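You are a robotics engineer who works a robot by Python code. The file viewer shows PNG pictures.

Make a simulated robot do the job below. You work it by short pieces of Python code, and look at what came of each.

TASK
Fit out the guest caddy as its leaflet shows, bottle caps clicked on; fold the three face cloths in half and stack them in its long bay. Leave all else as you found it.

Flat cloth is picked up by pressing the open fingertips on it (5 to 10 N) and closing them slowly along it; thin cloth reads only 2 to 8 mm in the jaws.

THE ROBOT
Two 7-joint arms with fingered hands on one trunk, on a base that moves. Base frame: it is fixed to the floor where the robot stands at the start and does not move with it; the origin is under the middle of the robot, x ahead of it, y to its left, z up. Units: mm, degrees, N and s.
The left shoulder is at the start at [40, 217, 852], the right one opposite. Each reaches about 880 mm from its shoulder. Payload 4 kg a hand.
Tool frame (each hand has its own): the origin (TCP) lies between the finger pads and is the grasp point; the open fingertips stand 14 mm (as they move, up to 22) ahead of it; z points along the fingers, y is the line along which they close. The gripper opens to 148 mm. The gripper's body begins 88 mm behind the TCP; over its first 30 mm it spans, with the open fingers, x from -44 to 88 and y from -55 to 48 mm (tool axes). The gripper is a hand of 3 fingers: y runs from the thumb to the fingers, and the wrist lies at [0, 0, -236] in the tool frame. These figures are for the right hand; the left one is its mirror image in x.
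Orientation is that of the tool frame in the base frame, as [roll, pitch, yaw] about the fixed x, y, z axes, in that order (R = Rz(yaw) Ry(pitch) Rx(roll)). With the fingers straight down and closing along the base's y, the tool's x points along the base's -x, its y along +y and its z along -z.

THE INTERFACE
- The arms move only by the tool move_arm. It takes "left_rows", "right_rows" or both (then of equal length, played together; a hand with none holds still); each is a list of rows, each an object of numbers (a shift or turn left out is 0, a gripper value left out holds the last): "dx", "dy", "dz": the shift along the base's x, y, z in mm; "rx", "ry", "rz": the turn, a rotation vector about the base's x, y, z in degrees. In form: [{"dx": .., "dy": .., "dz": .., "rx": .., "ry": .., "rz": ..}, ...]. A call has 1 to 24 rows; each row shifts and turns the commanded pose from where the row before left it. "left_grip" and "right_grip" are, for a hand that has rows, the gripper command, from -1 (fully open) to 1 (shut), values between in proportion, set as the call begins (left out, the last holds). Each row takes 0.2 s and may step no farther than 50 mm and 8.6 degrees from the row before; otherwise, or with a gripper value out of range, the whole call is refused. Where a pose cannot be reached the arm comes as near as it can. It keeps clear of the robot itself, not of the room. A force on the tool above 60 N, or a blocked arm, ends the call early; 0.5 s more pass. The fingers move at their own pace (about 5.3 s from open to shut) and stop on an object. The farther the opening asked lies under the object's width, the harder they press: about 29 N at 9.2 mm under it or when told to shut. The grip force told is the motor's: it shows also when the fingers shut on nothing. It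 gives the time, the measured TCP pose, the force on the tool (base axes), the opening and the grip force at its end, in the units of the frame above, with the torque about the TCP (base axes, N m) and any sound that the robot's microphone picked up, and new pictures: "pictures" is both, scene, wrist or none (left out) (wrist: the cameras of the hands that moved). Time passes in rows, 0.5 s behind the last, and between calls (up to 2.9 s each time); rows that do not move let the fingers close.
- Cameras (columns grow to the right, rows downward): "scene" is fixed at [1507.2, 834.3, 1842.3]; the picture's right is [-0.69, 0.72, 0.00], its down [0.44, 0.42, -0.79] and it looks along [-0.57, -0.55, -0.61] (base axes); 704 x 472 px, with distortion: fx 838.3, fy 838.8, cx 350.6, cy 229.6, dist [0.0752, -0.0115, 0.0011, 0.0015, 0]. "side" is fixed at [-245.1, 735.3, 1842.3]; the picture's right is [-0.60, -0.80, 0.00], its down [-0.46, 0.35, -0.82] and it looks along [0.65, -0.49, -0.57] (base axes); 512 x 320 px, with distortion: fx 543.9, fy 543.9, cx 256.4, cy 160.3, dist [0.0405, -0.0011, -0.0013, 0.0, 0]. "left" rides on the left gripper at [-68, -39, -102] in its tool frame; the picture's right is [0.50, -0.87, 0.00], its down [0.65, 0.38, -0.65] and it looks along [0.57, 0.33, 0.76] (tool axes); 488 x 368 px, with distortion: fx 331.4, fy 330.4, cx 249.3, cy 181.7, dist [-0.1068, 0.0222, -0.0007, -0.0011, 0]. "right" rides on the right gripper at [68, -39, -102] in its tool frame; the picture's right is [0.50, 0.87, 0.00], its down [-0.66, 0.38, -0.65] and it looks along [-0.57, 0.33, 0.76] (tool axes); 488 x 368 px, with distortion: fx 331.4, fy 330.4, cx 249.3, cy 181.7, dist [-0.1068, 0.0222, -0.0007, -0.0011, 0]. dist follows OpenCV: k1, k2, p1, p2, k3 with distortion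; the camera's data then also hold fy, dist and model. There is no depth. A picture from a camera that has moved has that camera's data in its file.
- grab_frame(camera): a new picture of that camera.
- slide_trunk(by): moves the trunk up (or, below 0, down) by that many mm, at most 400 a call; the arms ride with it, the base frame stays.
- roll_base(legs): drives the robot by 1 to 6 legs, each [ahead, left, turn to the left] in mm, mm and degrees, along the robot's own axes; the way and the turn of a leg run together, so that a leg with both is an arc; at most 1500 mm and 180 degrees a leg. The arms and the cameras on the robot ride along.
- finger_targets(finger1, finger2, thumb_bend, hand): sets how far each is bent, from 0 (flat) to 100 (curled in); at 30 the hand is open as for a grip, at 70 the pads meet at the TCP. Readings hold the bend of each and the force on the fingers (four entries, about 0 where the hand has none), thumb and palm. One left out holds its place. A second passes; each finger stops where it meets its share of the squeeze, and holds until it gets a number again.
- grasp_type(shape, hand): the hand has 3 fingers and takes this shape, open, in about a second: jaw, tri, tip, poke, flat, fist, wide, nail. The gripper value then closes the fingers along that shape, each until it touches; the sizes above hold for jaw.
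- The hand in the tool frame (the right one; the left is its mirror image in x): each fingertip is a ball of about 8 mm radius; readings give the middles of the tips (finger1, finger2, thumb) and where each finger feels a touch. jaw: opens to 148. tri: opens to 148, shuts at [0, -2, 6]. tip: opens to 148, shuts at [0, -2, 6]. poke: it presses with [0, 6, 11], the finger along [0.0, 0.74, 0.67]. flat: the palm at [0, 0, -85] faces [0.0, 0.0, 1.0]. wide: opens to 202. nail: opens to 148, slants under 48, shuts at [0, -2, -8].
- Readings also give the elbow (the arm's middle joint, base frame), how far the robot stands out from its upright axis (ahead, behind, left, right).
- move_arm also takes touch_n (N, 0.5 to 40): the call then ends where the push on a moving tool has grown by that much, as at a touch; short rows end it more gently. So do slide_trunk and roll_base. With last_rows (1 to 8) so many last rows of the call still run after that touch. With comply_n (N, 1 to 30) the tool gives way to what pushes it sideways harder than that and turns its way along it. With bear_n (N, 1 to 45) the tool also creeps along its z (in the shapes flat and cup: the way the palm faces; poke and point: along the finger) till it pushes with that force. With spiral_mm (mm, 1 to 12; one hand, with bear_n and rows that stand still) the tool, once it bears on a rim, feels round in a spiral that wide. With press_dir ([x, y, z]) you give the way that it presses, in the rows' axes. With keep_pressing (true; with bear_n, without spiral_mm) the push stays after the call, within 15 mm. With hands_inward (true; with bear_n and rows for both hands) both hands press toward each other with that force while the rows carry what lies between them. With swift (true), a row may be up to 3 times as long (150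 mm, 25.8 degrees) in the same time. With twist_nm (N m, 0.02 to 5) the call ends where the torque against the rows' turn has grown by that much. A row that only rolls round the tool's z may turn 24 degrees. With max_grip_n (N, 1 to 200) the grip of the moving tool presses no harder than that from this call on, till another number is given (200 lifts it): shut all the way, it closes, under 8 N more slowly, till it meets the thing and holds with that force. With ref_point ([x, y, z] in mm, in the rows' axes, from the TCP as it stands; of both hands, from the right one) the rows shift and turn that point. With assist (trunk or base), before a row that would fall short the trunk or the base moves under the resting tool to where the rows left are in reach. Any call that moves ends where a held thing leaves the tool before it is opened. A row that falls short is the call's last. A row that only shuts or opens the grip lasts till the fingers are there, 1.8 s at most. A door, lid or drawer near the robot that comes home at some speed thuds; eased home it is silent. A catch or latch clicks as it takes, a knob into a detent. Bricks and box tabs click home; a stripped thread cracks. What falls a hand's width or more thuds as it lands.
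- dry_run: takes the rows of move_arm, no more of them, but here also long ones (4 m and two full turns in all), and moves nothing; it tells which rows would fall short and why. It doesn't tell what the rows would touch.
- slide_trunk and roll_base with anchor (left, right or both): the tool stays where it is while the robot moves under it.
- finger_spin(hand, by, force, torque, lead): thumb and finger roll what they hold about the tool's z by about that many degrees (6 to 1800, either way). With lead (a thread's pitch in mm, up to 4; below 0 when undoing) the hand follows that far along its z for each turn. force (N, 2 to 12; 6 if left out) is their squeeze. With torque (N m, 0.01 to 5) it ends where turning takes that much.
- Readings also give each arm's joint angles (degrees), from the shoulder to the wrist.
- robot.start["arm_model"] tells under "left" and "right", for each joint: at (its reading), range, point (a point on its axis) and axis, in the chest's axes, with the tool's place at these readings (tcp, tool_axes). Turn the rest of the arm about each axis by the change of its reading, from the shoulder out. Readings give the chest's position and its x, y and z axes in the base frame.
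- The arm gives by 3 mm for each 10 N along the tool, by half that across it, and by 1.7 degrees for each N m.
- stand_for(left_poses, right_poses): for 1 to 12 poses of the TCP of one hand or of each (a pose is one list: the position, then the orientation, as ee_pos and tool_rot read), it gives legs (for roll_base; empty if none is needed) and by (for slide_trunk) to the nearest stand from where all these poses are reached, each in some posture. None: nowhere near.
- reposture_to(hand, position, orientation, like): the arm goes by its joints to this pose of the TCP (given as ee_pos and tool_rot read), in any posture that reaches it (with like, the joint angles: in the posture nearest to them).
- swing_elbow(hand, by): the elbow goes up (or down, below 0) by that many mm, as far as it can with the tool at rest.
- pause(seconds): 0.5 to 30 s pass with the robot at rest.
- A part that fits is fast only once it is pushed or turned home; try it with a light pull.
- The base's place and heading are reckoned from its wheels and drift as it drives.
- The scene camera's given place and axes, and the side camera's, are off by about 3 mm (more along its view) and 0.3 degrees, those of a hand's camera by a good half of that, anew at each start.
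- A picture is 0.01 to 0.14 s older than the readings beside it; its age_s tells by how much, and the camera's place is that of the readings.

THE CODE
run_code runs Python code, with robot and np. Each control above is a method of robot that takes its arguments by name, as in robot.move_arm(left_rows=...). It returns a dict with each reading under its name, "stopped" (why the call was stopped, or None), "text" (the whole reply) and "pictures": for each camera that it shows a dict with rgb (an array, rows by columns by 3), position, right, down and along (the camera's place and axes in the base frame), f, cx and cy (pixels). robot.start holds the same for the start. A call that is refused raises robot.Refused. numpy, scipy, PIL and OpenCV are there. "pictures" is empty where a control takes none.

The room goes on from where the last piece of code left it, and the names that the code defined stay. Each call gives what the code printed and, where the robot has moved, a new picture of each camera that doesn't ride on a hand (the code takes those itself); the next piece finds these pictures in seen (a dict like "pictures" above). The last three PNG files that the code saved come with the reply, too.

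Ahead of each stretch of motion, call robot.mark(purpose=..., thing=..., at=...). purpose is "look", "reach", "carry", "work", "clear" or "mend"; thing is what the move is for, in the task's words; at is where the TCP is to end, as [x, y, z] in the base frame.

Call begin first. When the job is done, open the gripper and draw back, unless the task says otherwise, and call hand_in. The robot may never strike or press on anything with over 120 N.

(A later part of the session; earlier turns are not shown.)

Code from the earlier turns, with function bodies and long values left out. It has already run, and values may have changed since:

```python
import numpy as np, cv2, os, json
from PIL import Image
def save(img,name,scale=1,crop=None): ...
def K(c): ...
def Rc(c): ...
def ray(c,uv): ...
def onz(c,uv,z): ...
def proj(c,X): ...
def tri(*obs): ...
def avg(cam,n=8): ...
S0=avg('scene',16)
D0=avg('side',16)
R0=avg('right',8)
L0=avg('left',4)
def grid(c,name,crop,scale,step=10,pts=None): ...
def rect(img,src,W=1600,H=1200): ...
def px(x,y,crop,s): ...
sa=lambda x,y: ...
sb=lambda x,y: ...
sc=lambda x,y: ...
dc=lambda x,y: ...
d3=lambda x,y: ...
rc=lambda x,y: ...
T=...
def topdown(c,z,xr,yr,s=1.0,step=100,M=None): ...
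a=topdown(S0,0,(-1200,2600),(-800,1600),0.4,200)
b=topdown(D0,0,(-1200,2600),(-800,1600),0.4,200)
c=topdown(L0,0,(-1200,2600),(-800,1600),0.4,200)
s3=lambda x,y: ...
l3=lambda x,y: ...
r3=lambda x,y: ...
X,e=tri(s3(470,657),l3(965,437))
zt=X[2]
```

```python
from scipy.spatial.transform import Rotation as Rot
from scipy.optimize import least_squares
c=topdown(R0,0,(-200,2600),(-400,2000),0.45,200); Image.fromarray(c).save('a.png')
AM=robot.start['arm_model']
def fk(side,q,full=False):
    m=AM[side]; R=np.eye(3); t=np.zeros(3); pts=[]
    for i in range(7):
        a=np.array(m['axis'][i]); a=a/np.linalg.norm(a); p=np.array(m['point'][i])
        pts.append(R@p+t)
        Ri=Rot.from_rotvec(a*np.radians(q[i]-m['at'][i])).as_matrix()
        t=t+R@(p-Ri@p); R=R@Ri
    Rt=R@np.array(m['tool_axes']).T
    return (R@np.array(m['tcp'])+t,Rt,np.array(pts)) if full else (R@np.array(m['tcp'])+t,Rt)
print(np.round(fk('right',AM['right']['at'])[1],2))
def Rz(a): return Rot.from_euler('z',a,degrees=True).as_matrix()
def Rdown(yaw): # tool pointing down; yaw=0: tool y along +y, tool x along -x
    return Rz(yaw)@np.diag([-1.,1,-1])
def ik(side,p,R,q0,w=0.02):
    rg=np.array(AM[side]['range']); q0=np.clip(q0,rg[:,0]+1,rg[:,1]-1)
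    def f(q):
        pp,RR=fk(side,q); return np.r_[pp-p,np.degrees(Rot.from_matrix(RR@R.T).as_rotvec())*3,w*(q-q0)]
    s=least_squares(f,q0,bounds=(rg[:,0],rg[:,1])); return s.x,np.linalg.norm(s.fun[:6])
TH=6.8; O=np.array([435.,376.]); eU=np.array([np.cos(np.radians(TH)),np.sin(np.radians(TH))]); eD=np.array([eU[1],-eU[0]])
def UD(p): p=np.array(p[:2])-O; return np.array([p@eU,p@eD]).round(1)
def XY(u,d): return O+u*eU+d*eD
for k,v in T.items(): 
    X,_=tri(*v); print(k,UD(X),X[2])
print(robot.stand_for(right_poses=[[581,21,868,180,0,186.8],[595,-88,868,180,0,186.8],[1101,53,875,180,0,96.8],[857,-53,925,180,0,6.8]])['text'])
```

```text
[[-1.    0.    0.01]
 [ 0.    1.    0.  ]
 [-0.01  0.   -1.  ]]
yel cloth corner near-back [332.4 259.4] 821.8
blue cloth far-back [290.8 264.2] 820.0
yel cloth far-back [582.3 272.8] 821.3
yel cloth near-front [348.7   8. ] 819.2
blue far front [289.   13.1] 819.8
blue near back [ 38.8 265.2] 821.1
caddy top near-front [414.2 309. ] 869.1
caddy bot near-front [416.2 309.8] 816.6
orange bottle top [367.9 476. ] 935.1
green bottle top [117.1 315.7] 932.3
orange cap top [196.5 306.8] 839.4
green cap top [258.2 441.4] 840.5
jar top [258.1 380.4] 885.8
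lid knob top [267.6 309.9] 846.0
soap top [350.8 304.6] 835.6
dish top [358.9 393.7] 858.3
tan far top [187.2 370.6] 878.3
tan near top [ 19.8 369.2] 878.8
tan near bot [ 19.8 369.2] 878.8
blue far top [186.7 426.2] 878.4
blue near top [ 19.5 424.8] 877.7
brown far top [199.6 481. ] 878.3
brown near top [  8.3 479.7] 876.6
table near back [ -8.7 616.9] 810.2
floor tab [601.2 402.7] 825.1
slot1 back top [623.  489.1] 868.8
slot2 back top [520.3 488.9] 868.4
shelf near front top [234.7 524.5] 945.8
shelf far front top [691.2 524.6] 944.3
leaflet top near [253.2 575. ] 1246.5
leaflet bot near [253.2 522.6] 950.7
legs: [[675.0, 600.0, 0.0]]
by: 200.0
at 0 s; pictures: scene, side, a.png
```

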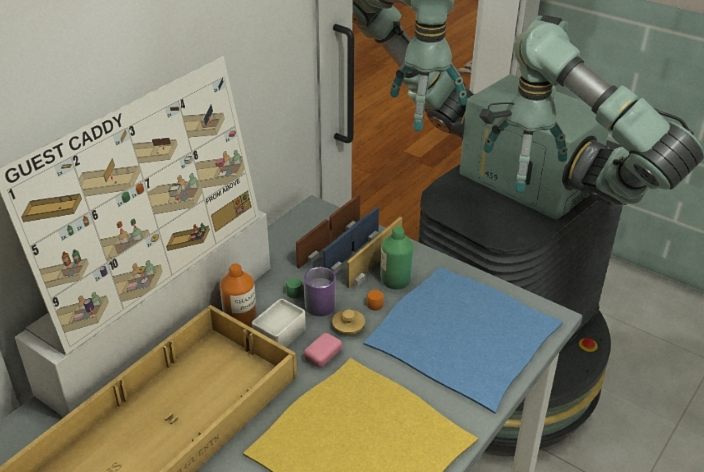

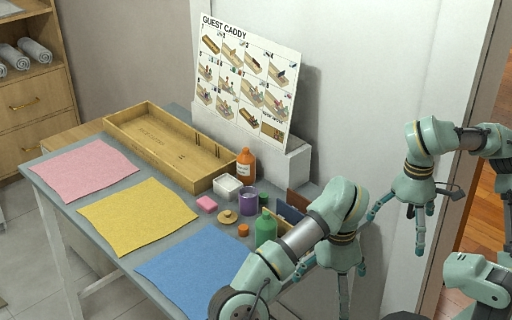

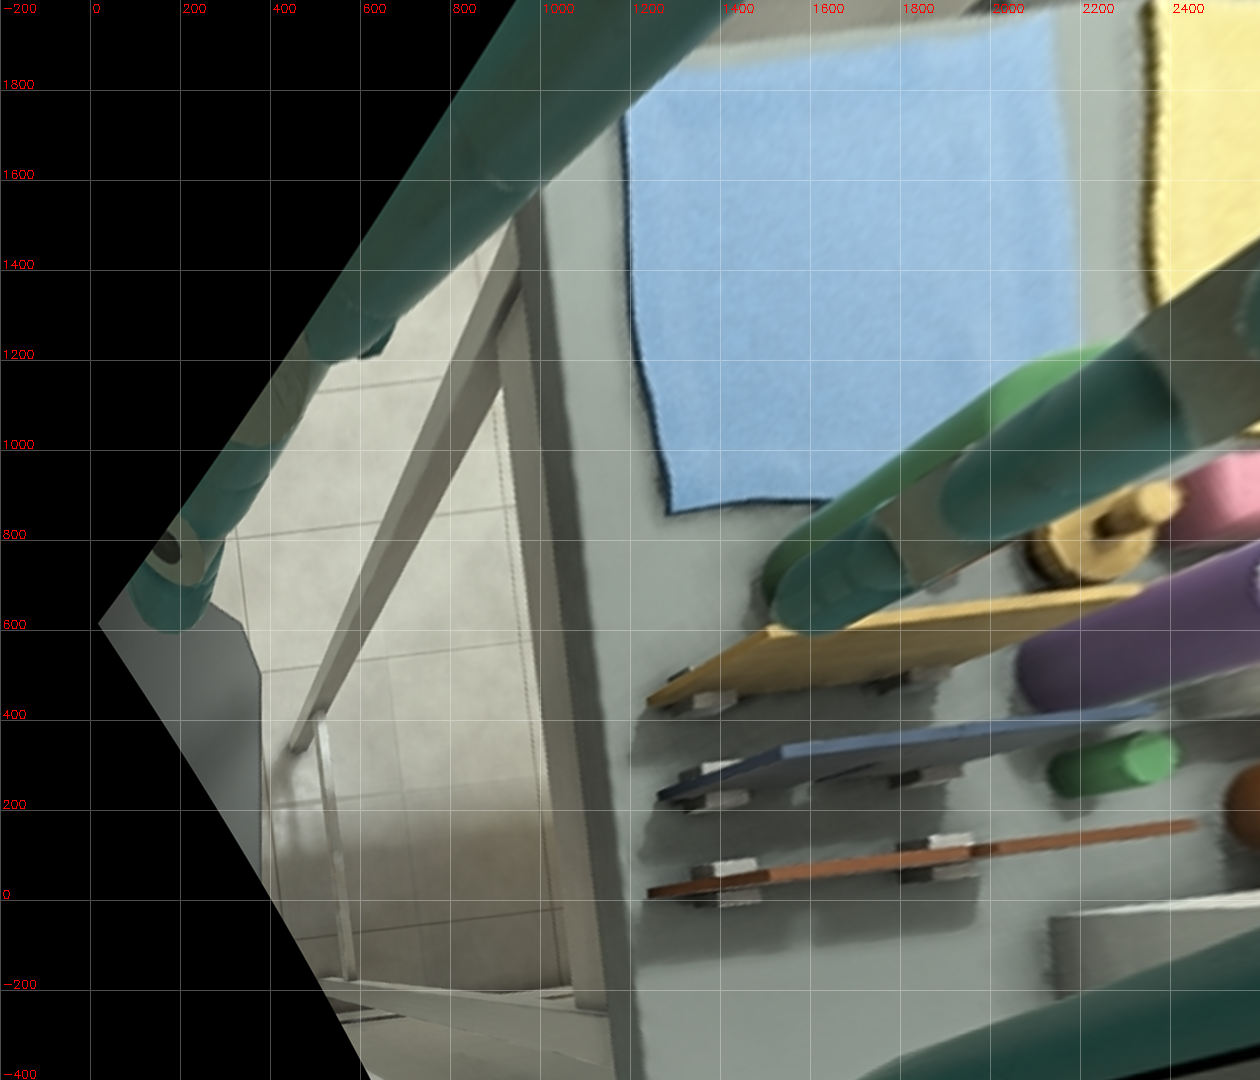

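```python
def RfromRPY(r): return Rot.from_euler('xyz',r,degrees=True).as_matrix()
def rowsfor(p0,R0_,wps):
    rows=[];p=np.array(p0,float);R=R0_
    for q,Rq in wps:
        d=np.array(q)-p; rv=np.degrees(Rot.from_matrix(Rq@R.T).as_rotvec())
        rows.append(dict(dx=float(d[0]),dy=float(d[1]),dz=float(d[2]),rx=float(rv[0]),ry=float(rv[1]),rz=float(rv[2]))); p=np.array(q,float);R=Rq
    return rows
st=robot.start
def test(Uc,Dc,hd,by,seq):
    c=XY(Uc,Dc); wps=[]
    for (u,d,z,yaw) in seq:
        w=XY(u,d)-c; p=Rz(-hd)@np.r_[w,z-by]; wps.append((p,Rdown(yaw+TH-hd)))
    r=robot.dry_run(right_rows=rowsfor(st['right_ee_pos'],RfromRPY(st['right_tool_rot']),wps)); return r
seq=[(200,200,1100,0),(104,370,1000,0),(104,370,868,0),(104,370,1020,0),(623,400,1000,-90),(623,400,875,-90),(623,400,1000,-90),(104,480,1000,0),(104,480,868,0),(104,480,1020,0),(520,400,1000,0),(520,400,875,0),(520,400,1000,0),(368,476,920,0),(572,445,960,0)]
for Uc,Dc,hd,by in [(380,-275,-23.2,230),(350,-250,-13.2,230),(350,-250,-13.2,300)]:
    r=test(Uc,Dc,hd,by,seq); print(Uc,Dc,hd,by,{k:v for k,v in r.items() if k!='pictures'})
```

```text
380 -275 -23.2 230 {'stopped': None, 'text': "right hand would fall short: row 1, 2, 3, 4, 5, 6, 7, 8, 9, 10, 11, 12, 13, 14, 15 (row 1: the arm would meet the robot's body; short by 238.0 mm and 15.0 degrees; another posture of the arm reaches the last pose; with assist the robot looks for a place from which the rows are in reach)\nright fingertips at the last pose, as now bent (base frame): [[443.0, -528.0, 725.0], [566.0, -457.0, 725.0], [566.0, -599.0, 725.0]]", 'right hand would fall short': "row 1, 2, 3, 4, 5, 6, 7, 8, 9, 10, 11, 12, 13, 14, 15 (row 1: the arm would meet the robot's body; short by 238.0 mm and 15.0 degrees; another posture of the arm reaches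 the last pose; with assist the robot looks for a place from which the rows are in reach)", 'right fingertips at the last pose, as now bent (base frame)': [[443.0, -528.0, 725.0], [566.0, -457.0, 725.0], [566.0, -599.0, 725.0]]}
350 -250 -13.2 230 {'stopped': None, 'text': "right hand would fall short: row 1, 2, 3, 4, 5, 6, 7, 8, 9, 10, 11, 12, 13, 14, 15 (row 1: the arm would meet the robot's body; short by 260.0 mm and 11.0 degrees; another posture of the arm reaches the last pose; with assist the robot looks for a place from which the rows are in reach)\nright fingertips at the last pose, as now bent (base frame): [[365.0, -563.0, 725.0], [498.0, -515.0, 725.0], [473.0, -655.0, 725.0]]", 'right hand would fall short': "row 1, 2, 3, 4, 5, 6, 7, 8, 9, 10, 11, 12, 13, 14, 15 (row 1: the arm would meet the robot's body; short by 260.0 mm and 11.0 degrees; another posture of the arm reaches the last pose; with assist the robot looks for a place from which the rows are in reach)", 'right fingertips at the last pose, as now bent (base frame)': [[365.0, -563.0, 725.0], [498.0, -515.0, 725.0], [473.0, -655.0, 725.0]]}
350 -250 -13.2 300 {'stopped': None, 'text': "right hand would fall short: row 1, 2, 3, 4, 5, 6, 7, 8, 9, 10, 11, 12, 13, 14, 15 (row 1: the arm would meet the robot's body; short by 299.0 mm and 12.0 degrees; another posture of the arm reaches the last pose; with assist the robot looks for a place from which the rows are in reach)\nright fingertips at the last pose, as now bent (base frame): [[365.0, -563.0, 655.0], [498.0, -515.0, 655.0], [473.0, -655.0, 655.0]]", 'right hand would fall short': "row 1, 2, 3, 4, 5, 6, 7, 8, 9, 10, 11, 12, 13, 14, 15 (row 1: the arm would meet the robot's body; short by 299.0 mm and 12.0 degrees; another posture of the arm reaches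 the last pose; with assist the robot looks for a place from which the rows are in reach)", 'right fingertips at the last pose, as now bent (base frame)': [[365.0, -563.0, 655.0], [498.0, -515.0, 655.0], [473.0, -655.0, 655.0]]}
at 0 s; pictures: scene, side
```

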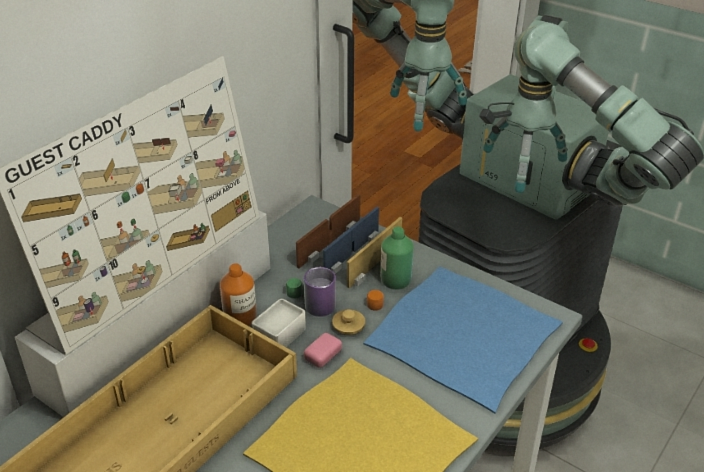

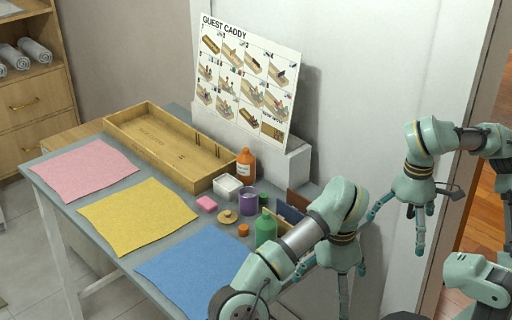

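```python
CH=np.array([2.8,0.2,851.6])
def rel(Uc,Dc,hd,by,u,d,z,yaw):
    w=XY(u,d)-XY(Uc,Dc); return Rz(-hd)@np.r_[w,z-by]-CH, Rdown(yaw+TH-hd)
def allsol(side,p,R,n=40,seed=0):
    rg=np.array(AM[side]['range']); rs=np.random.RandomState(seed); out=[]
    for i in range(n):
        q0=rs.uniform(rg[:,0],rg[:,1]); q,e=ik(side,p,R,q0,0.002)
        if e<0.5:
            el=fk(side,q,True)[2][3]; mar=np.min(np.minimum(q-rg[:,0],rg[:,1]-q))
            out.append((q.round(),el.round(),round(mar)))
    return out
for nm,a in [('brown',(104,480,868,0)),('tanslot',(623,400,875,-90))]:
    p,R=rel(350,-250,-13.2,230,*a); print(nm,p.round())
    for s in sorted(allsol('right',p,R,60),key=lambda s:(np.sign(s[0][5]),-s[1][2])): print(s)
```

```text
brown [  16. -770. -214.]
(array([ -32.,  122.,  -96.,   73., -117.,  -70.,  149.]), array([ 122., -543.,  144.]), 23)
(array([ -40.,  121.,  -96.,   73., -107.,  -75.,  147.]), array([ 140., -544.,  130.]), 25)
(array([-51., 121., -96.,  73., -94., -83., 145.]), array([ 160., -546.,  105.]), 15)
(array([-55., 121., -96.,  73., -90., -86., 145.]), array([ 166., -547.,   95.]), 11)
(array([115.,  60.,  84.,  73., -79., -93., 146.]), array([ 178., -548.,   70.]), 26)
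(array([-66., 120., -96.,  73., -78., -94., 146.]), array([ 179., -548.,   68.]), 0)
(array([110.,  60.,  85.,  73., -73., -98., 147.]), array([ 182., -549.,   57.]), 25)
(array([ 107.,   60.,   85.,   73.,  -70., -100.,  148.]), array([ 184., -549.,   49.]), 24)
(array([  96.,  123.,  -85.,   73.,  126., -122., -118.]), array([-136., -539.,  -17.]), 24)
(array([  70.,   62.,   87.,   73.,  -24., -135.,  168.]), array([ 176., -552.,  -49.]), 4)
(array([  68.,   62.,   88.,   73.,  -22., -137.,  170.]), array([ 174., -553.,  -52.]), 2)
(array([  68.,   62.,   88.,   73.,  -21., -137.,  170.]), array([ 174., -553.,  -53.]), 2)
(array([  66.,   62.,   88.,   73.,  -19., -139.,  172.]), array([ 172., -553.,  -57.]), 0)
(array([  66.,   62.,   88.,   73.,  -18., -140.,  172.]), array([ 171., -553.,  -58.]), 0)
(array([ -66.,   58.,   96.,   73.,  126., -144., -107.]), array([-119., -542.,  -66.]), 0)
(array([ -66.,   58.,   96.,   73.,  126., -144., -107.]), array([-119., -542.,  -66.]), 0)
(array([ -62.,   58.,   96.,   73.,  127., -150., -103.]), array([-112., -542.,  -77.]), 4)
(array([ -58.,   58.,   96.,   73.,  128., -155., -100.]), array([-107., -543.,  -84.]), 8)
(array([  53.,   62.,   89.,   73.,    4., -155., -172.]), array([ 155., -553.,  -85.]), 0)
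(array([  53.,   62.,   89.,   73.,    4., -155., -172.]), array([ 155., -553.,  -85.]), 0)
(array([  53.,   62.,   89.,   73.,    4., -155., -172.]), array([ 155., -553.,  -85.]), 0)
(array([  49.,   62.,   90.,   73.,   16., -164., -163.]), array([ 147., -553.,  -95.]), 0)
(array([ 14., 124., -93.,  73., -31.,  60., -28.]), array([  -9., -537.,  173.]), 23)
(array([170.,  57.,  85.,  73.,   2.,  60., -50.]), array([  64., -540.,  172.]), 0)
(array([165.,  57.,  85.,  73.,   7.,  62., -55.]), array([  77., -540.,  168.]), 5)
(array([ 22., 124., -92.,  73., -43.,  62., -22.]), array([ -32., -536.,  167.]), 23)
(array([ 29., 124., -92.,  73., -52.,  65., -18.]), array([ -50., -536.,  159.]), 23)
(array([151.,  58.,  84.,  73.,  22.,  68., -67.]), array([ 115., -542.,  150.]), 19)
(array([ 45., 124., -90.,  73., -74.,  75., -11.]), array([ -92., -535.,  128.]), 23)
(array([-52., 121., -96.,  73.,  39.,  83., -83.]), array([ 161., -546.,  104.]), 14)
(array([128.,  59.,  84.,  73.,  39.,  83., -83.]), array([ 161., -546.,  103.]), 42)
(array([-61., 120., -96.,  73.,  44.,  91., -88.]), array([ 174., -547.,   80.]), 5)
(array([118.,  60.,  84.,  73.,  44.,  91., -89.]), array([ 175., -548.,   77.]), 52)
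(array([117.,  60.,  84.,  73.,  44.,  92., -89.]), array([ 176., -548.,   75.]), 53)
(array([ 97.,  61.,  85.,  73.,  51., 109., -99.]), array([ 188., -550.,   22.]), 55)
(array([  88.,   61.,   86.,   73.,   53.,  117., -103.]), array([ 187., -551.,   -1.]), 47)
(array([  87.,   61.,   86.,   73.,   53.,  118., -104.]), array([ 187., -551.,   -4.]), 46)
(array([  83.,   61.,   86.,   73.,   54.,  122., -106.]), array([ 185., -552.,  -15.]), 42)
(array([  49.,   62.,   90.,   73.,   48.,  164., -131.]), array([ 147., -553.,  -95.]), 0)
(array([-54.,  58.,  96.,  73., 164., 164., -62.]), array([ -98., -544.,  -95.]), 0)
(array([-54.,  58.,  96.,  73., 164., 164., -62.]), array([ -98., -544.,  -95.]), 0)
tanslot [ 476. -518. -207.]
(array([-45., 129.,  13.,  80., 148., -72.,   0.]), array([ 224., -496.,  148.]), 16)
(array([ 115.,    6.,  122.,   80., -103.,  -75.,  -70.]), array([ 370., -283.,  138.]), 25)
(array([-49., 123.,  25.,  80., 140., -81.,   9.]), array([ 212., -517.,  119.]), 17)
(array([106.,   2., 108.,  80., -83., -89., -71.]), array([ 390., -259.,   91.]), 25)
(array([ 113.,   66., -120.,   80.,  132., -101.,   22.]), array([ 199., -541.,   55.]), 27)
(array([  97.,    0.,   95.,   80.,  -65., -105.,  -67.]), array([ 400., -249.,   42.]), 23)
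(array([ 105.,   68., -107.,   80.,  130., -107.,   26.]), array([ 198., -544.,   35.]), 34)
(array([  94.,    0.,   90.,   80.,  -58., -110.,  -65.]), array([ 402., -248.,   25.]), 23)
(array([  80.,   68.,  -69.,   80.,  128., -125.,   36.]), array([ 202., -544.,  -18.]), 36)
(array([  79.,   67.,  -69.,   80.,  128., -125.,   36.]), array([ 202., -543.,  -19.]), 36)
(array([  69.,   65.,  -53.,   80.,  129., -135.,   41.]), array([ 207., -538.,  -44.]), 29)
(array([  67.,   65.,  -49.,   80.,  129., -138.,   43.]), array([ 209., -537.,  -50.]), 26)
(array([  78.,    4.,   66.,   80.,  -15., -145.,  -41.]), array([ 394., -267.,  -64.]), 19)
(array([  58.,   59.,  -31.,   80.,  135., -157.,   56.]), array([ 220., -523.,  -83.]), 7)
(array([  57.,   58.,  -28.,   80.,  138., -163.,   60.]), array([ 223., -520.,  -89.]), 1)
(array([-45., 147., -14.,  80., -31.,  56., 122.]), array([ 272., -422.,  194.]), 0)
(array([-45., 147., -14.,  80., -31.,  56., 122.]), array([ 272., -422.,  194.]), 0)
(array([-45., 146., -13.,  80., -32.,  56., 123.]), array([ 270., -424.,  193.]), 1)
(array([128.,  20., 147.,  80.,   5.,  57.,  96.]), array([ 318., -354.,  192.]), 0)
(array([123.,  13., 136.,  80.,  21.,  63.,  82.]), array([ 345., -318.,  173.]), 11)
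(array([122.,  12., 135.,  80.,  22.,  64.,  81.]), array([ 347., -315.,  171.]), 12)
(array([121.,  11., 132.,  80.,  25.,  66.,  78.]), array([ 352., -308.,  166.]), 15)
(array([115.,   6., 122.,  80.,  35.,  75.,  68.]), array([ 371., -283.,  137.]), 25)
(array([110.,   4., 114.,  80.,  41.,  83.,  61.]), array([ 382., -268.,  113.]), 27)
(array([ 128.,   60., -147.,   80.,  -92.,   86.,  143.]), array([ 207., -525.,  103.]), 0)
(array([ 128.,   60., -147.,   80.,  -92.,   86.,  143.]), array([ 207., -525.,  103.]), 0)
(array([-53., 119.,  35.,  80., -94.,  87., 143.]), array([ 206., -527.,  100.]), 13)
(array([107.,   3., 110.,  80.,  43.,  87.,  58.]), array([ 388., -262.,   98.]), 26)
(array([ 125.,   62., -140.,   80.,  -98.,   90.,  142.]), array([ 204., -531.,   89.]), 7)
(array([104.,   2., 105.,  80.,  46.,  92.,  54.]), array([ 393., -256.,   82.]), 25)
(array([ 94.,   0.,  91.,  80.,  50., 109.,  44.]), array([ 401., -248.,   28.]), 23)
(array([ 82.,   2.,  73.,  80.,  51., 134.,  31.]), array([ 399., -258.,  -39.]), 25)
(array([ 73.,   6.,  58.,  80.,  41., 164.,  10.]), array([ 386., -282.,  -90.]), 0)
(array([ 73.,   6.,  59.,  80.,  41., 163.,  11.]), array([ 386., -281.,  -90.]), 1)
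(array([ 73.,   6.,  58.,  80.,  41., 164.,  10.]), array([ 386., -282.,  -90.]), 0)
at 0 s; pictures: none, as the robot has not moved
```

```python
q_now=np.array(st['right_joint angles'])
def jpath(side,qa,qb,n=30):
    Ps=np.array([fk(side,qa+(qb-qa)*t)[0] for t in np.linspace(0,1,n)])
    a,b=Ps[0],Ps[-1]; d=b-a; t=np.clip((Ps-a)@d/(d@d),0,1); dev=np.linalg.norm(Ps-(a+t[:,None]*d),axis=1).max()
    return round(dev),round(min(a[2],b[2])-Ps[:,2].min())
for by in (230,400):
  for a in [(250,200,1100,0),(104,300,1000,0)]:
    p,R=rel(350,-250,-13.2,by,*a); print(by,a,p.round())
    sol=allsol('right',p,R,70)
    sol=[s for s in sol if s[2]>8]
    for s in sorted(sol,key=lambda s:jpath('right',q_now,s[0])[0])[:9]: print('  ',s,jpath('right',q_now,s[0]))
```

```text
230 (250, 200, 1100, 0) [  57. -457.   18.]
   (array([ 109.,   35.,   31.,  127.,  -72., -151.,  132.]), array([ 302., -439.,  121.]), 13) (164, 0)
   (array([ 113.,   30.,   34.,  127.,  -81., -139.,  129.]), array([ 311., -413.,  146.]), 17) (183, 0)
   (array([ 116.,   26.,   36.,  127.,  -87., -131.,  128.]), array([ 314., -391.,  166.]), 17) (196, 0)
   (array([ 117.,   25.,   37.,  127.,   -2.,  130., -146.]), array([ 314., -388.,  169.]), 17) (520, 0)
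   (array([ 126.,   15.,   44.,  127.,    6.,  113., -125.]), array([ 306., -334.,  221.]), 17) (554, 0)
   (array([ 128.,   13.,   46.,  127.,    7.,  109., -120.]), array([ 300., -321.,  234.]), 17) (560, 0)
   (array([ 134.,    8.,   51.,  127.,    8.,  101., -109.]), array([ 283., -293.,  262.]), 17) (574, 0)
   (array([ 136.,    7.,   53.,  127.,    8.,   98., -105.]), array([ 274., -282.,  273.]), 17) (577, 0)
   (array([ 138.,    5.,   55.,  127.,    8.,   95., -101.]), array([ 266., -274.,  282.]), 17) (580, 0)
230 (104, 300, 1000, 0) [ -46. -601.  -82.]
   (array([ -43.,  138., -123.,  110.,  -93.,  -93.,  119.]), array([ 201., -478.,  199.]), 9) (254, 155)
   (array([ -48.,  136., -124.,  110.,  -88.,  -98.,  119.]), array([ 208., -487.,  180.]), 11) (255, 158)
   (array([ 116.,   51.,   55.,  110.,  -69., -120.,  123.]), array([ 217., -517.,  109.]), 34) (258, 0)
   (array([ 117.,   51.,   55.,  110.,  -70., -120.,  123.]), array([ 217., -517.,  111.]), 34) (259, 0)
   (array([ 117.,   51.,   55.,  110.,  -70., -119.,  122.]), array([ 217., -516.,  112.]), 34) (260, 0)
   (array([ 124.,   48.,   55.,  110.,  -79., -109.,  120.]), array([ 215., -503.,  145.]), 34) (276, 0)
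   (array([ 120.,   49.,   55.,  110.,   30.,  114., -134.]), array([ 217., -510.,  127.]), 34) (587, 0)
   (array([ 131.,   44.,   56.,  110.,   32.,   99., -122.]), array([ 209., -489.,  176.]), 34) (606, 0)
   (array([ 132.,   44.,   56.,  110.,   32.,   99., -122.]), array([ 209., -489.,  177.]), 34) (608, 0)
400 (250, 200, 1100, 0) [  57. -457. -152.]
400 (104, 300, 1000, 0) [ -46. -601. -252.]
   (array([  54.,   52.,  102.,  117.,  -15., -151.,  144.]), array([ 200., -521., -123.]), 13) (239, 0)
   (array([  56.,   52.,  102.,  117.,  -18., -148.,  141.]), array([ 202., -522., -117.]), 16) (244, 0)
   (array([ -42.,  127., -100.,  117.,  -88.,  -60.,   98.]), array([ 164., -525.,  152.]), 20) (246, 72)
   (array([ -41.,  127., -100.,  117.,  -89.,  -59.,   98.]), array([ 162., -525.,  155.]), 20) (247, 71)
   (array([ -38.,  128., -101.,  117.,  -91.,  -56.,   98.]), array([ 155., -524.,  163.]), 19) (251, 75)
   (array([ -38.,  128., -101.,  117.,  -91.,  -56.,   98.]), array([ 155., -524.,  163.]), 19) (251, 75)
   (array([  61.,   52.,  101.,  117.,  -26., -140.,  134.]), array([ 209., -524., -100.]), 24) (254, 0)
   (array([  61.,   52.,  101.,  117.,  -26., -140.,  134.]), array([ 209., -524., -101.]), 24) (254, 0)
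   (array([  61.,   52.,  101.,  117.,  -26., -140.,  135.]), array([ 209., -524., -102.]), 24) (254, 0)
at 0 s; pictures: none, as the robot has not moved
```

```python
def show(r,keys=('ee_pos','tool_rot','ft_force','ft_torque','gripper_width','grip_force','joint angles','elbow'),sides=('right',)):
    global st
    st={**st,**{k:v for k,v in r.items() if k not in('pictures','text')}}
    print('t',r.get('time_s'),'stopped:',r['stopped'])
    for s in sides: print(' ',s,{k:r.get(s+'_'+k) for k in keys})
    for k,v in r.items():
        if k not in robot.start and k not in('pictures','text'): print('  ',k,':',v)
def leg(pose,target):
    x,y,h=pose; X,Y,H=target; psi=np.radians(H-h); d=Rz(-h)[:2,:2]@np.array([X-x,Y-y])
    if abs(psi)<1e-6: a=d
    else: a=np.linalg.solve(np.array([[np.sin(psi),-(1-np.cos(psi))],[1-np.cos(psi),np.sin(psi)]])/psi,d)
    return [round(float(a[0]),1),round(float(a[1]),1),round(float(H-h),1)]
c=XY(340,-268); print(c)
legs=[leg((0.7,1.5,0.1),(90,670,0.1)),leg((90,670,0.1),(c[0],c[1],-13.2))]; print(legs)
robot.mark(purpose='reach',thing='plain divider',at=[581,21,868])
r=robot.slide_trunk(by=270); show(r)
r=robot.roll_base(legs=legs); show(r); print(r['text'])
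```

```text
[740.87600925 682.3721054 ]
[[90.5, 668.3, 0.0], [646.7, 86.7, -13.3]]
t 3.7 stopped: None
  right {'ee_pos': [297.6, -99.2, 1275.7], 'tool_rot': [-180.0, -0.1, 179.9], 'ft_force': [-0.3, 0.3, -0.1], 'ft_torque': [-0.05, -0.05, 0.0], 'gripper_width': 148.0, 'grip_force': 0.0, 'joint angles': [148.1, 26.0, -91.5, 95.9, -164.0, -134.8, 38.0], 'elbow': [221.0, -350.0, 1412.0]}
t 11.9 stopped: None
  right {'ee_pos': [1010.9, 523.1, 1276.7], 'tool_rot': [-180.0, -0.1, 167.2], 'ft_force': [0.0, 0.6, 0.1], 'ft_torque': [-0.11, 0.0, -0.01], 'gripper_width': 148.0, 'grip_force': 0.0, 'joint angles': [148.2, 26.0, -91.6, 95.5, -163.6, -135.2, 38.0], 'elbow': [879.0, 296.9, 1412.0]}
time_s: 11.9
left_ee_pos: [1048.6, 756.1, 1235.7]
left_tool_rot: [-179.8, -0.3, 167.3]
left_ft_force: [-0.7, 0.2, 0.1]
left_ft_torque: [-0.07, -0.11, 0.01]
left_gripper_width: 148.0
left_grip_force: 0.0
left_shape: jaw
left_bend: [30.0, 30.0, 30.0]
left_finger forces: [0.0, 0.0, 0.0, 0.0, 0.0, 0.0]
left_fingertips: [[-70.7, 40.4, 5.1], [71.1, 40.7, 5.9], [-0.4, -81.6, 5.7]]
left_joint angles: [134.7, 32.7, -74.5, 108.0, -94.0, 142.2, -54.7]
left_elbow: [1085.0, 1008.0, 1355.0]
right_ee_pos: [1010.9, 523.1, 1276.7]
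right_tool_rot: [-180.0, -0.1, 167.2]
right_ft_force: [0.0, 0.6, 0.1]
right_ft_torque: [-0.11, 0.0, -0.01]
right_gripper_width: 148.0
right_grip_force: 0.0
right_shape: jaw
right_bend: [30.0, 30.0, 30.0]
right_finger forces: [0.1, 0.0, 0.0, 0.0, 0.0, 0.1]
right_fingertips: [[70.6, 41.4, 5.5], [-70.8, 41.0, 5.8], [-0.3, -82.9, 6.5]]
right_joint angles: [148.2, 26.0, -91.6, 95.5, -163.6, -135.2, 38.0]
right_elbow: [879.0, 296.9, 1412.0]
trunk travel left (down, up): [-292.0, 213.0]
robot x, y, heading: [738.8, 683.9, -12.5]
stands out: [380.0, 280.0, 460.0, 410.0]
chest position: [745.9, 685.5, 1121.3]
chest axes: [[0.9753, -0.2207, -0.004], [0.2207, 0.9753, -0.0002], [0.0039, -0.0007, 1.0]]
at 12 s; pictures: scene, side
```

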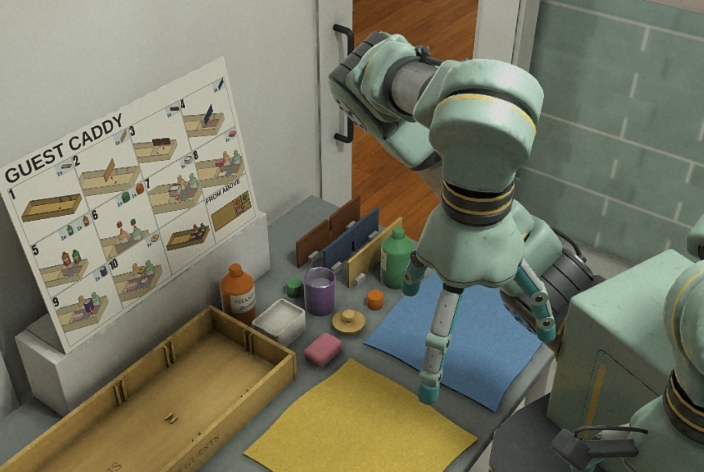

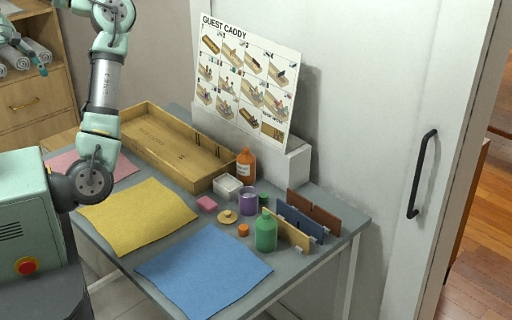

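```python
S1=avg('scene',12); D1=avg('side',16); R1=avg('right',4); L1=avg('left',4)
grid(D1,'a.png',(180,135,380,275),8)
Image.fromarray(np.vstack([R1['rgb'],L1['rgb']])).save('b.png')
def chest():
    return np.array(st['chest position']),np.array(st['chest axes']).T
print(st['chest axes'])
def tochest(p,R):
    c,A=chest(); A=np.array(st['chest axes'])
    # choose the convention that matches the heading
    h=st['robot x, y, heading'][2]
    if np.linalg.norm(A-Rz(h))>np.linalg.norm(A.T-Rz(h)): A=A.T
    return A.T@(np.array(p)-c),A.T@R
q_now=np.array(st['right_joint angles'])
print(tochest(st['right_ee_pos'],np.eye(3))[0],fk('right',q_now)[0])
def W(u,d,z): return np.r_[XY(u,d),z]
for a in [(230,200,1100,0),(200,250,1080,0),(150,300,1050,0),(300,250,1100,30),(104,370,1000,0)]:
    p,R=tochest(W(*a[:3]),Rdown(a[3]+TH)); print(a,p.round())
    sol=[s for s in allsol('right',p,R,70) if s[2]>8 and s[0][5]<0 and s[0][2]>0]
    for s in sorted(sol,key=lambda s:jpath('right',q_now,s[0])[0])[:12:2]: print('  ',s,jpath('right',q_now,s[0]))
```

```text
[[0.9753, -0.2207, -0.004], [0.2207, 0.9753, -0.0002], [0.0039, -0.0007, 1.0]]
[293.67458 -99.9343  156.54718] [ 290.28097992 -100.17488505  158.33741956]
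(230, 200, 1100, 0) [  49. -482.  -21.]
   (array([ 104.,   39.,   39.,  129.,  -66., -149.,  131.]), array([ 296., -460.,   89.]), 15) (174, 0)
   (array([ 114.,   29.,   44.,  129.,  -84., -125.,  124.]), array([ 310., -412.,  149.]), 15) (212, 0)
(200, 250, 1080, 0) [  37. -539.  -41.]
   (array([ 106.,   40.,   49.,  121.,  -65., -139.,  134.]), array([ 287., -467.,   95.]), 23) (212, 0)
   (array([ 117.,   33.,   52.,  121.,  -81., -118.,  127.]), array([ 291., -433.,  152.]), 23) (246, 0)
(150, 300, 1050, 0) [   7. -603.  -71.]
   (array([  96.,   51.,   56.,  111.,  -40., -154.,  149.]), array([ 242., -518.,   41.]), 10) (216, 0)
   (array([ 111.,   45.,   57.,  111.,  -66., -125.,  133.]), array([ 256., -492.,  104.]), 33) (257, 0)
   (array([ 114.,   44.,   57.,  111.,  -70., -122.,  131.]), array([ 256., -488.,  115.]), 33) (262, 0)
(300, 250, 1100, 30) [ 132. -506.  -21.]
   (array([ 107.,   20.,   51.,  122.,  -70., -137.,  119.]), array([ 351., -366.,  117.]), 22) (239, 0)
   (array([ 119.,   12.,   60.,  122.,  -88., -114.,  115.]), array([ 338., -321.,  183.]), 22) (283, 0)
(104, 370, 1000, 0) [ -13. -684. -121.]
   (array([  88.,   59.,   69.,   95.,  -30., -149.,  158.]), array([ 202., -544.,    5.]), 14) (257, 0)
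   (array([ 115.,   52.,   66.,   95.,  -68., -113.,  137.]), array([ 214., -523.,   97.]), 35) (316, 0)
   (array([ 123.,   50.,   67.,   95.,  -77., -104.,  134.]), array([ 209., -516.,  126.]), 38) (337, 0)
at 12 s; pictures: a.png, b.png
```

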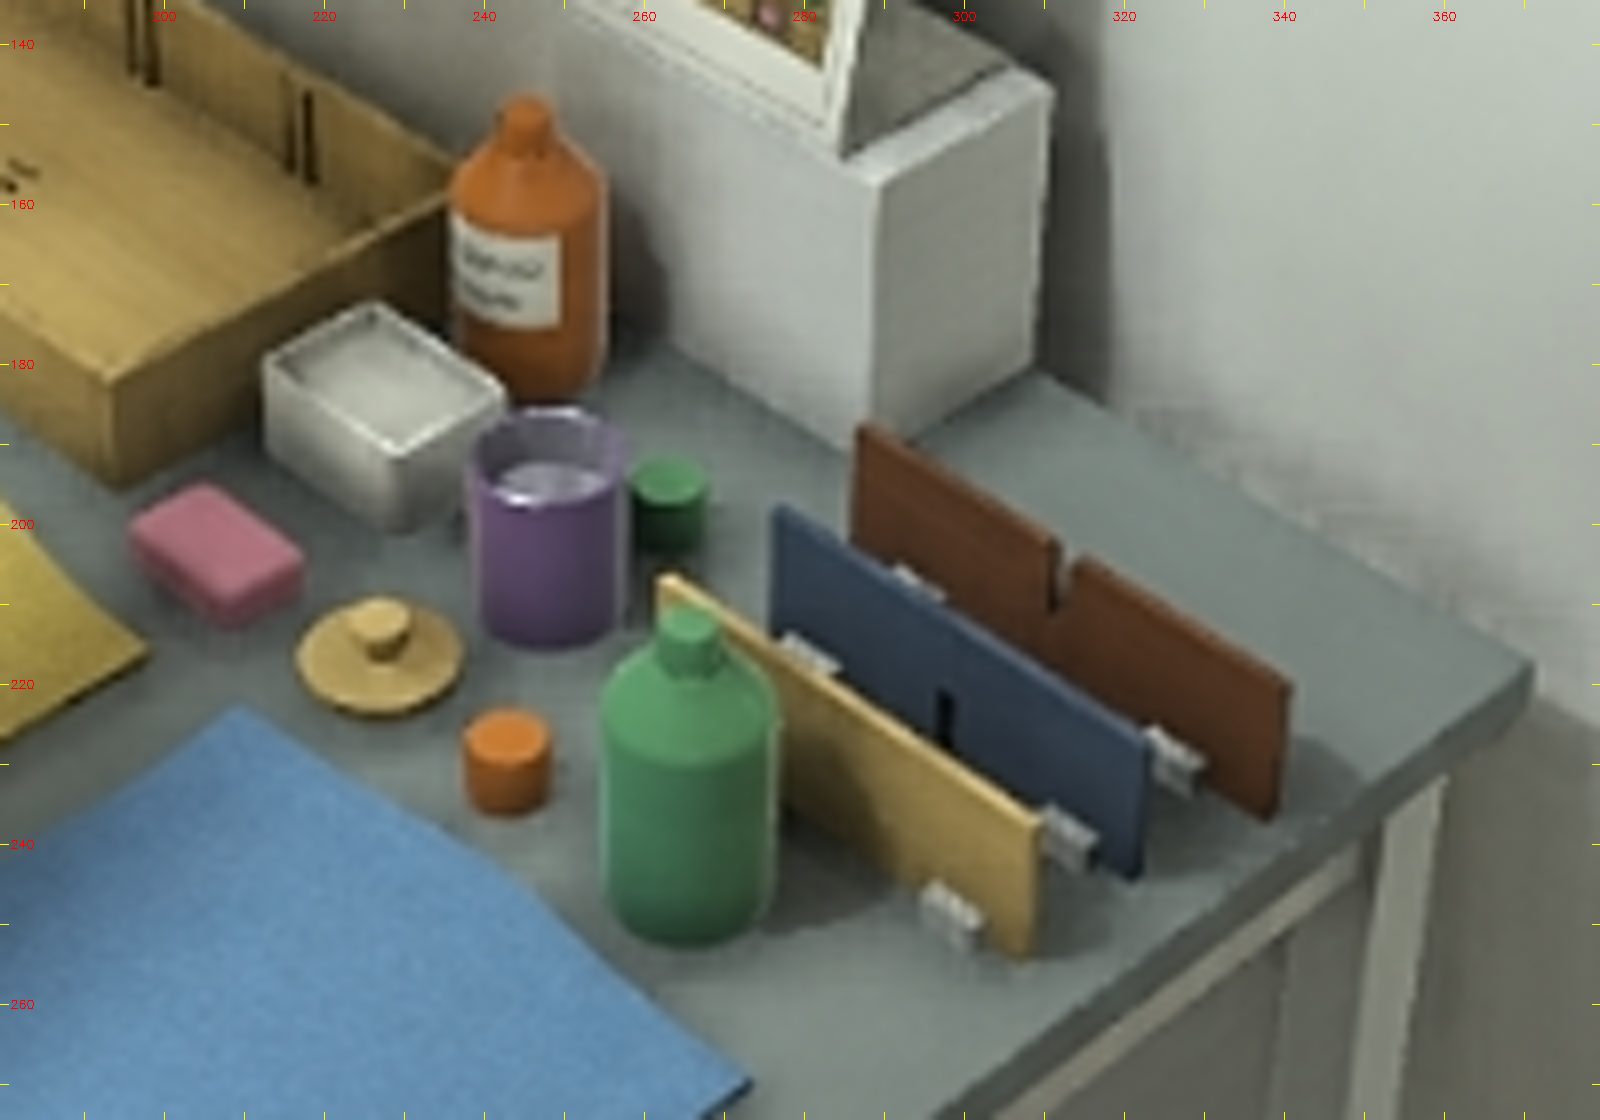

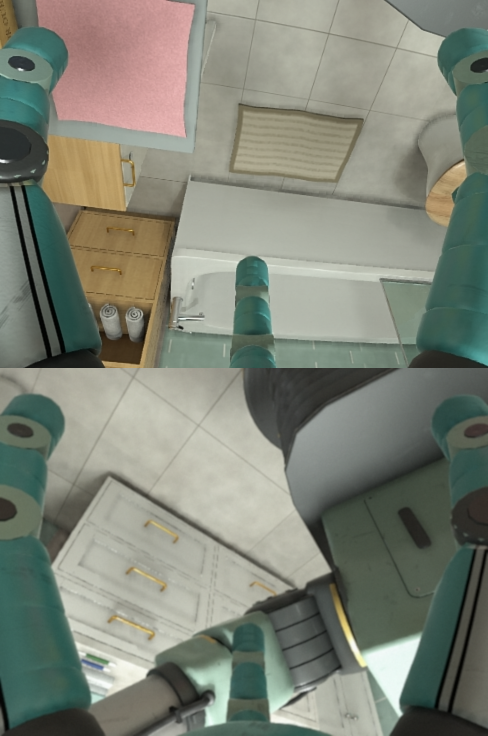

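```python
def Aax():
    A=np.array(st['chest axes']); h=st['robot x, y, heading'][2]
    return A if np.linalg.norm(A-Rz(h))<np.linalg.norm(A.T-Rz(h)) else A.T
def fromchest(p): return Aax()@p+np.array(st['chest position'])
for qb in ([115,52,66,95,-68,-113,137],[104,39,39,129,-66,-149,131]):
  qb=np.array(qb,float)
  for t in np.linspace(0,1,9):
    p,R,pts=fk('right',q_now+(qb-q_now)*t,True); P_=fromchest(p); w=fromchest(pts[5]); e=fromchest(pts[3])
    print(round(t,2),'tcp',UD(P_),round(P_[2]),'wrist',UD(w),round(w[2]),'elbow',UD(e),round(e[2]))
```

```text
0.0 tcp [586.  -78.8] 1278 wrist [585.9 -78.7] 1514 elbow [433.7 132.1] 1412
0.12 tcp [ 498.8 -126.5] 1330 wrist [518.  -60.3] 1555 elbow [433.6 153.7] 1397
0.25 tcp [ 390.5 -120.6] 1379 wrist [442.9 -14.3] 1583 elbow [430.5 176.7] 1379
0.38 tcp [278.4 -64.5] 1404 wrist [366.   52.6] 1588 elbow [425.  200.3] 1359
0.5 tcp [179.5  26.6] 1388 wrist [292.3 130.9] 1567 elbow [417.5 223.5] 1335
0.62 tcp [107.5 131.9] 1329 wrist [225.9 210.2] 1517 elbow [408.3 245.3] 1309
0.75 tcp [ 71.1 231.7] 1234 wrist [170.7 280.7] 1442 elbow [397.9 264.6] 1280
0.88 tcp [ 72.3 312.6] 1119 wrist [130.1 335.1] 1346 elbow [386.5 280.7] 1249
1.0 tcp [107.1 370.6] 1003 wrist [106.7 369.5] 1239 elbow [374.7 293.2] 1219
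0.0 tcp [586.  -78.8] 1278 wrist [585.9 -78.7] 1514 elbow [433.7 132.1] 1412
0.12 tcp [ 511.7 -112.2] 1293 wrist [539.3 -81.3] 1525 elbow [446.9 147.9] 1395
0.25 tcp [ 433. -108.] 1309 wrist [487.6 -63.6] 1533 elbow [457.4 164.8] 1375
0.38 tcp [360.9 -72.2] 1315 wrist [434.9 -28.4] 1534 elbow [465.5 182.5] 1354
0.5 tcp [302.6 -15.7] 1305 wrist [384.1  18.9] 1523 elbow [471.1 200.5] 1329
0.62 tcp [261.2  49.4] 1275 wrist [337.2  71.9] 1497 elbow [474.4 218.1] 1303
0.75 tcp [236.6 111.8] 1228 wrist [295.2 123.4] 1456 elbow [475.2 234.9] 1274
0.88 tcp [226.6 163.4] 1168 wrist [258.9 167.2] 1401 elbow [473.5 250. ] 1243
1.0 tcp [227.8 200.1] 1101 wrist [228.8 198.2] 1337 elbow [469.5 263. ] 1210
at 12 s; pictures: none, as the robot has not moved
```

```python
robot.mark(purpose='reach',thing='plain divider',at=[581,21,868])
def rpy(R): return [float(a) for a in Rot.from_matrix(R).as_euler('xyz',degrees=True)]
try:
    r=robot.reposture_to(hand='right',position=[float(a) for a in W(104,370,1010)],orientation=rpy(Rdown(TH)),like=[115,52,66,95,-68,-113,137]); show(r)
    C1=avg('right',6); grid(C1,'a.png',(0,0,488,368),3)
except robot.Refused as e: print('refused',e)
```

```text
t 18.1 stopped: None
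  right {'ee_pos': [582.1, 20.9, 1010.3], 'tool_rot': [179.9, -0.2, -173.1], 'ft_force': [-0.2, 0.5, 0.2], 'ft_torque': [-0.08, -0.03, 0.0], 'gripper_width': 148.0, 'grip_force': 0.1, 'joint angles': [115.6, 52.3, 64.0, 94.5, -67.6, -114.8, 137.6], 'elbow': [837.0, 129.0, 1221.0]}
at 18 s; pictures: scene, side, a.png
```

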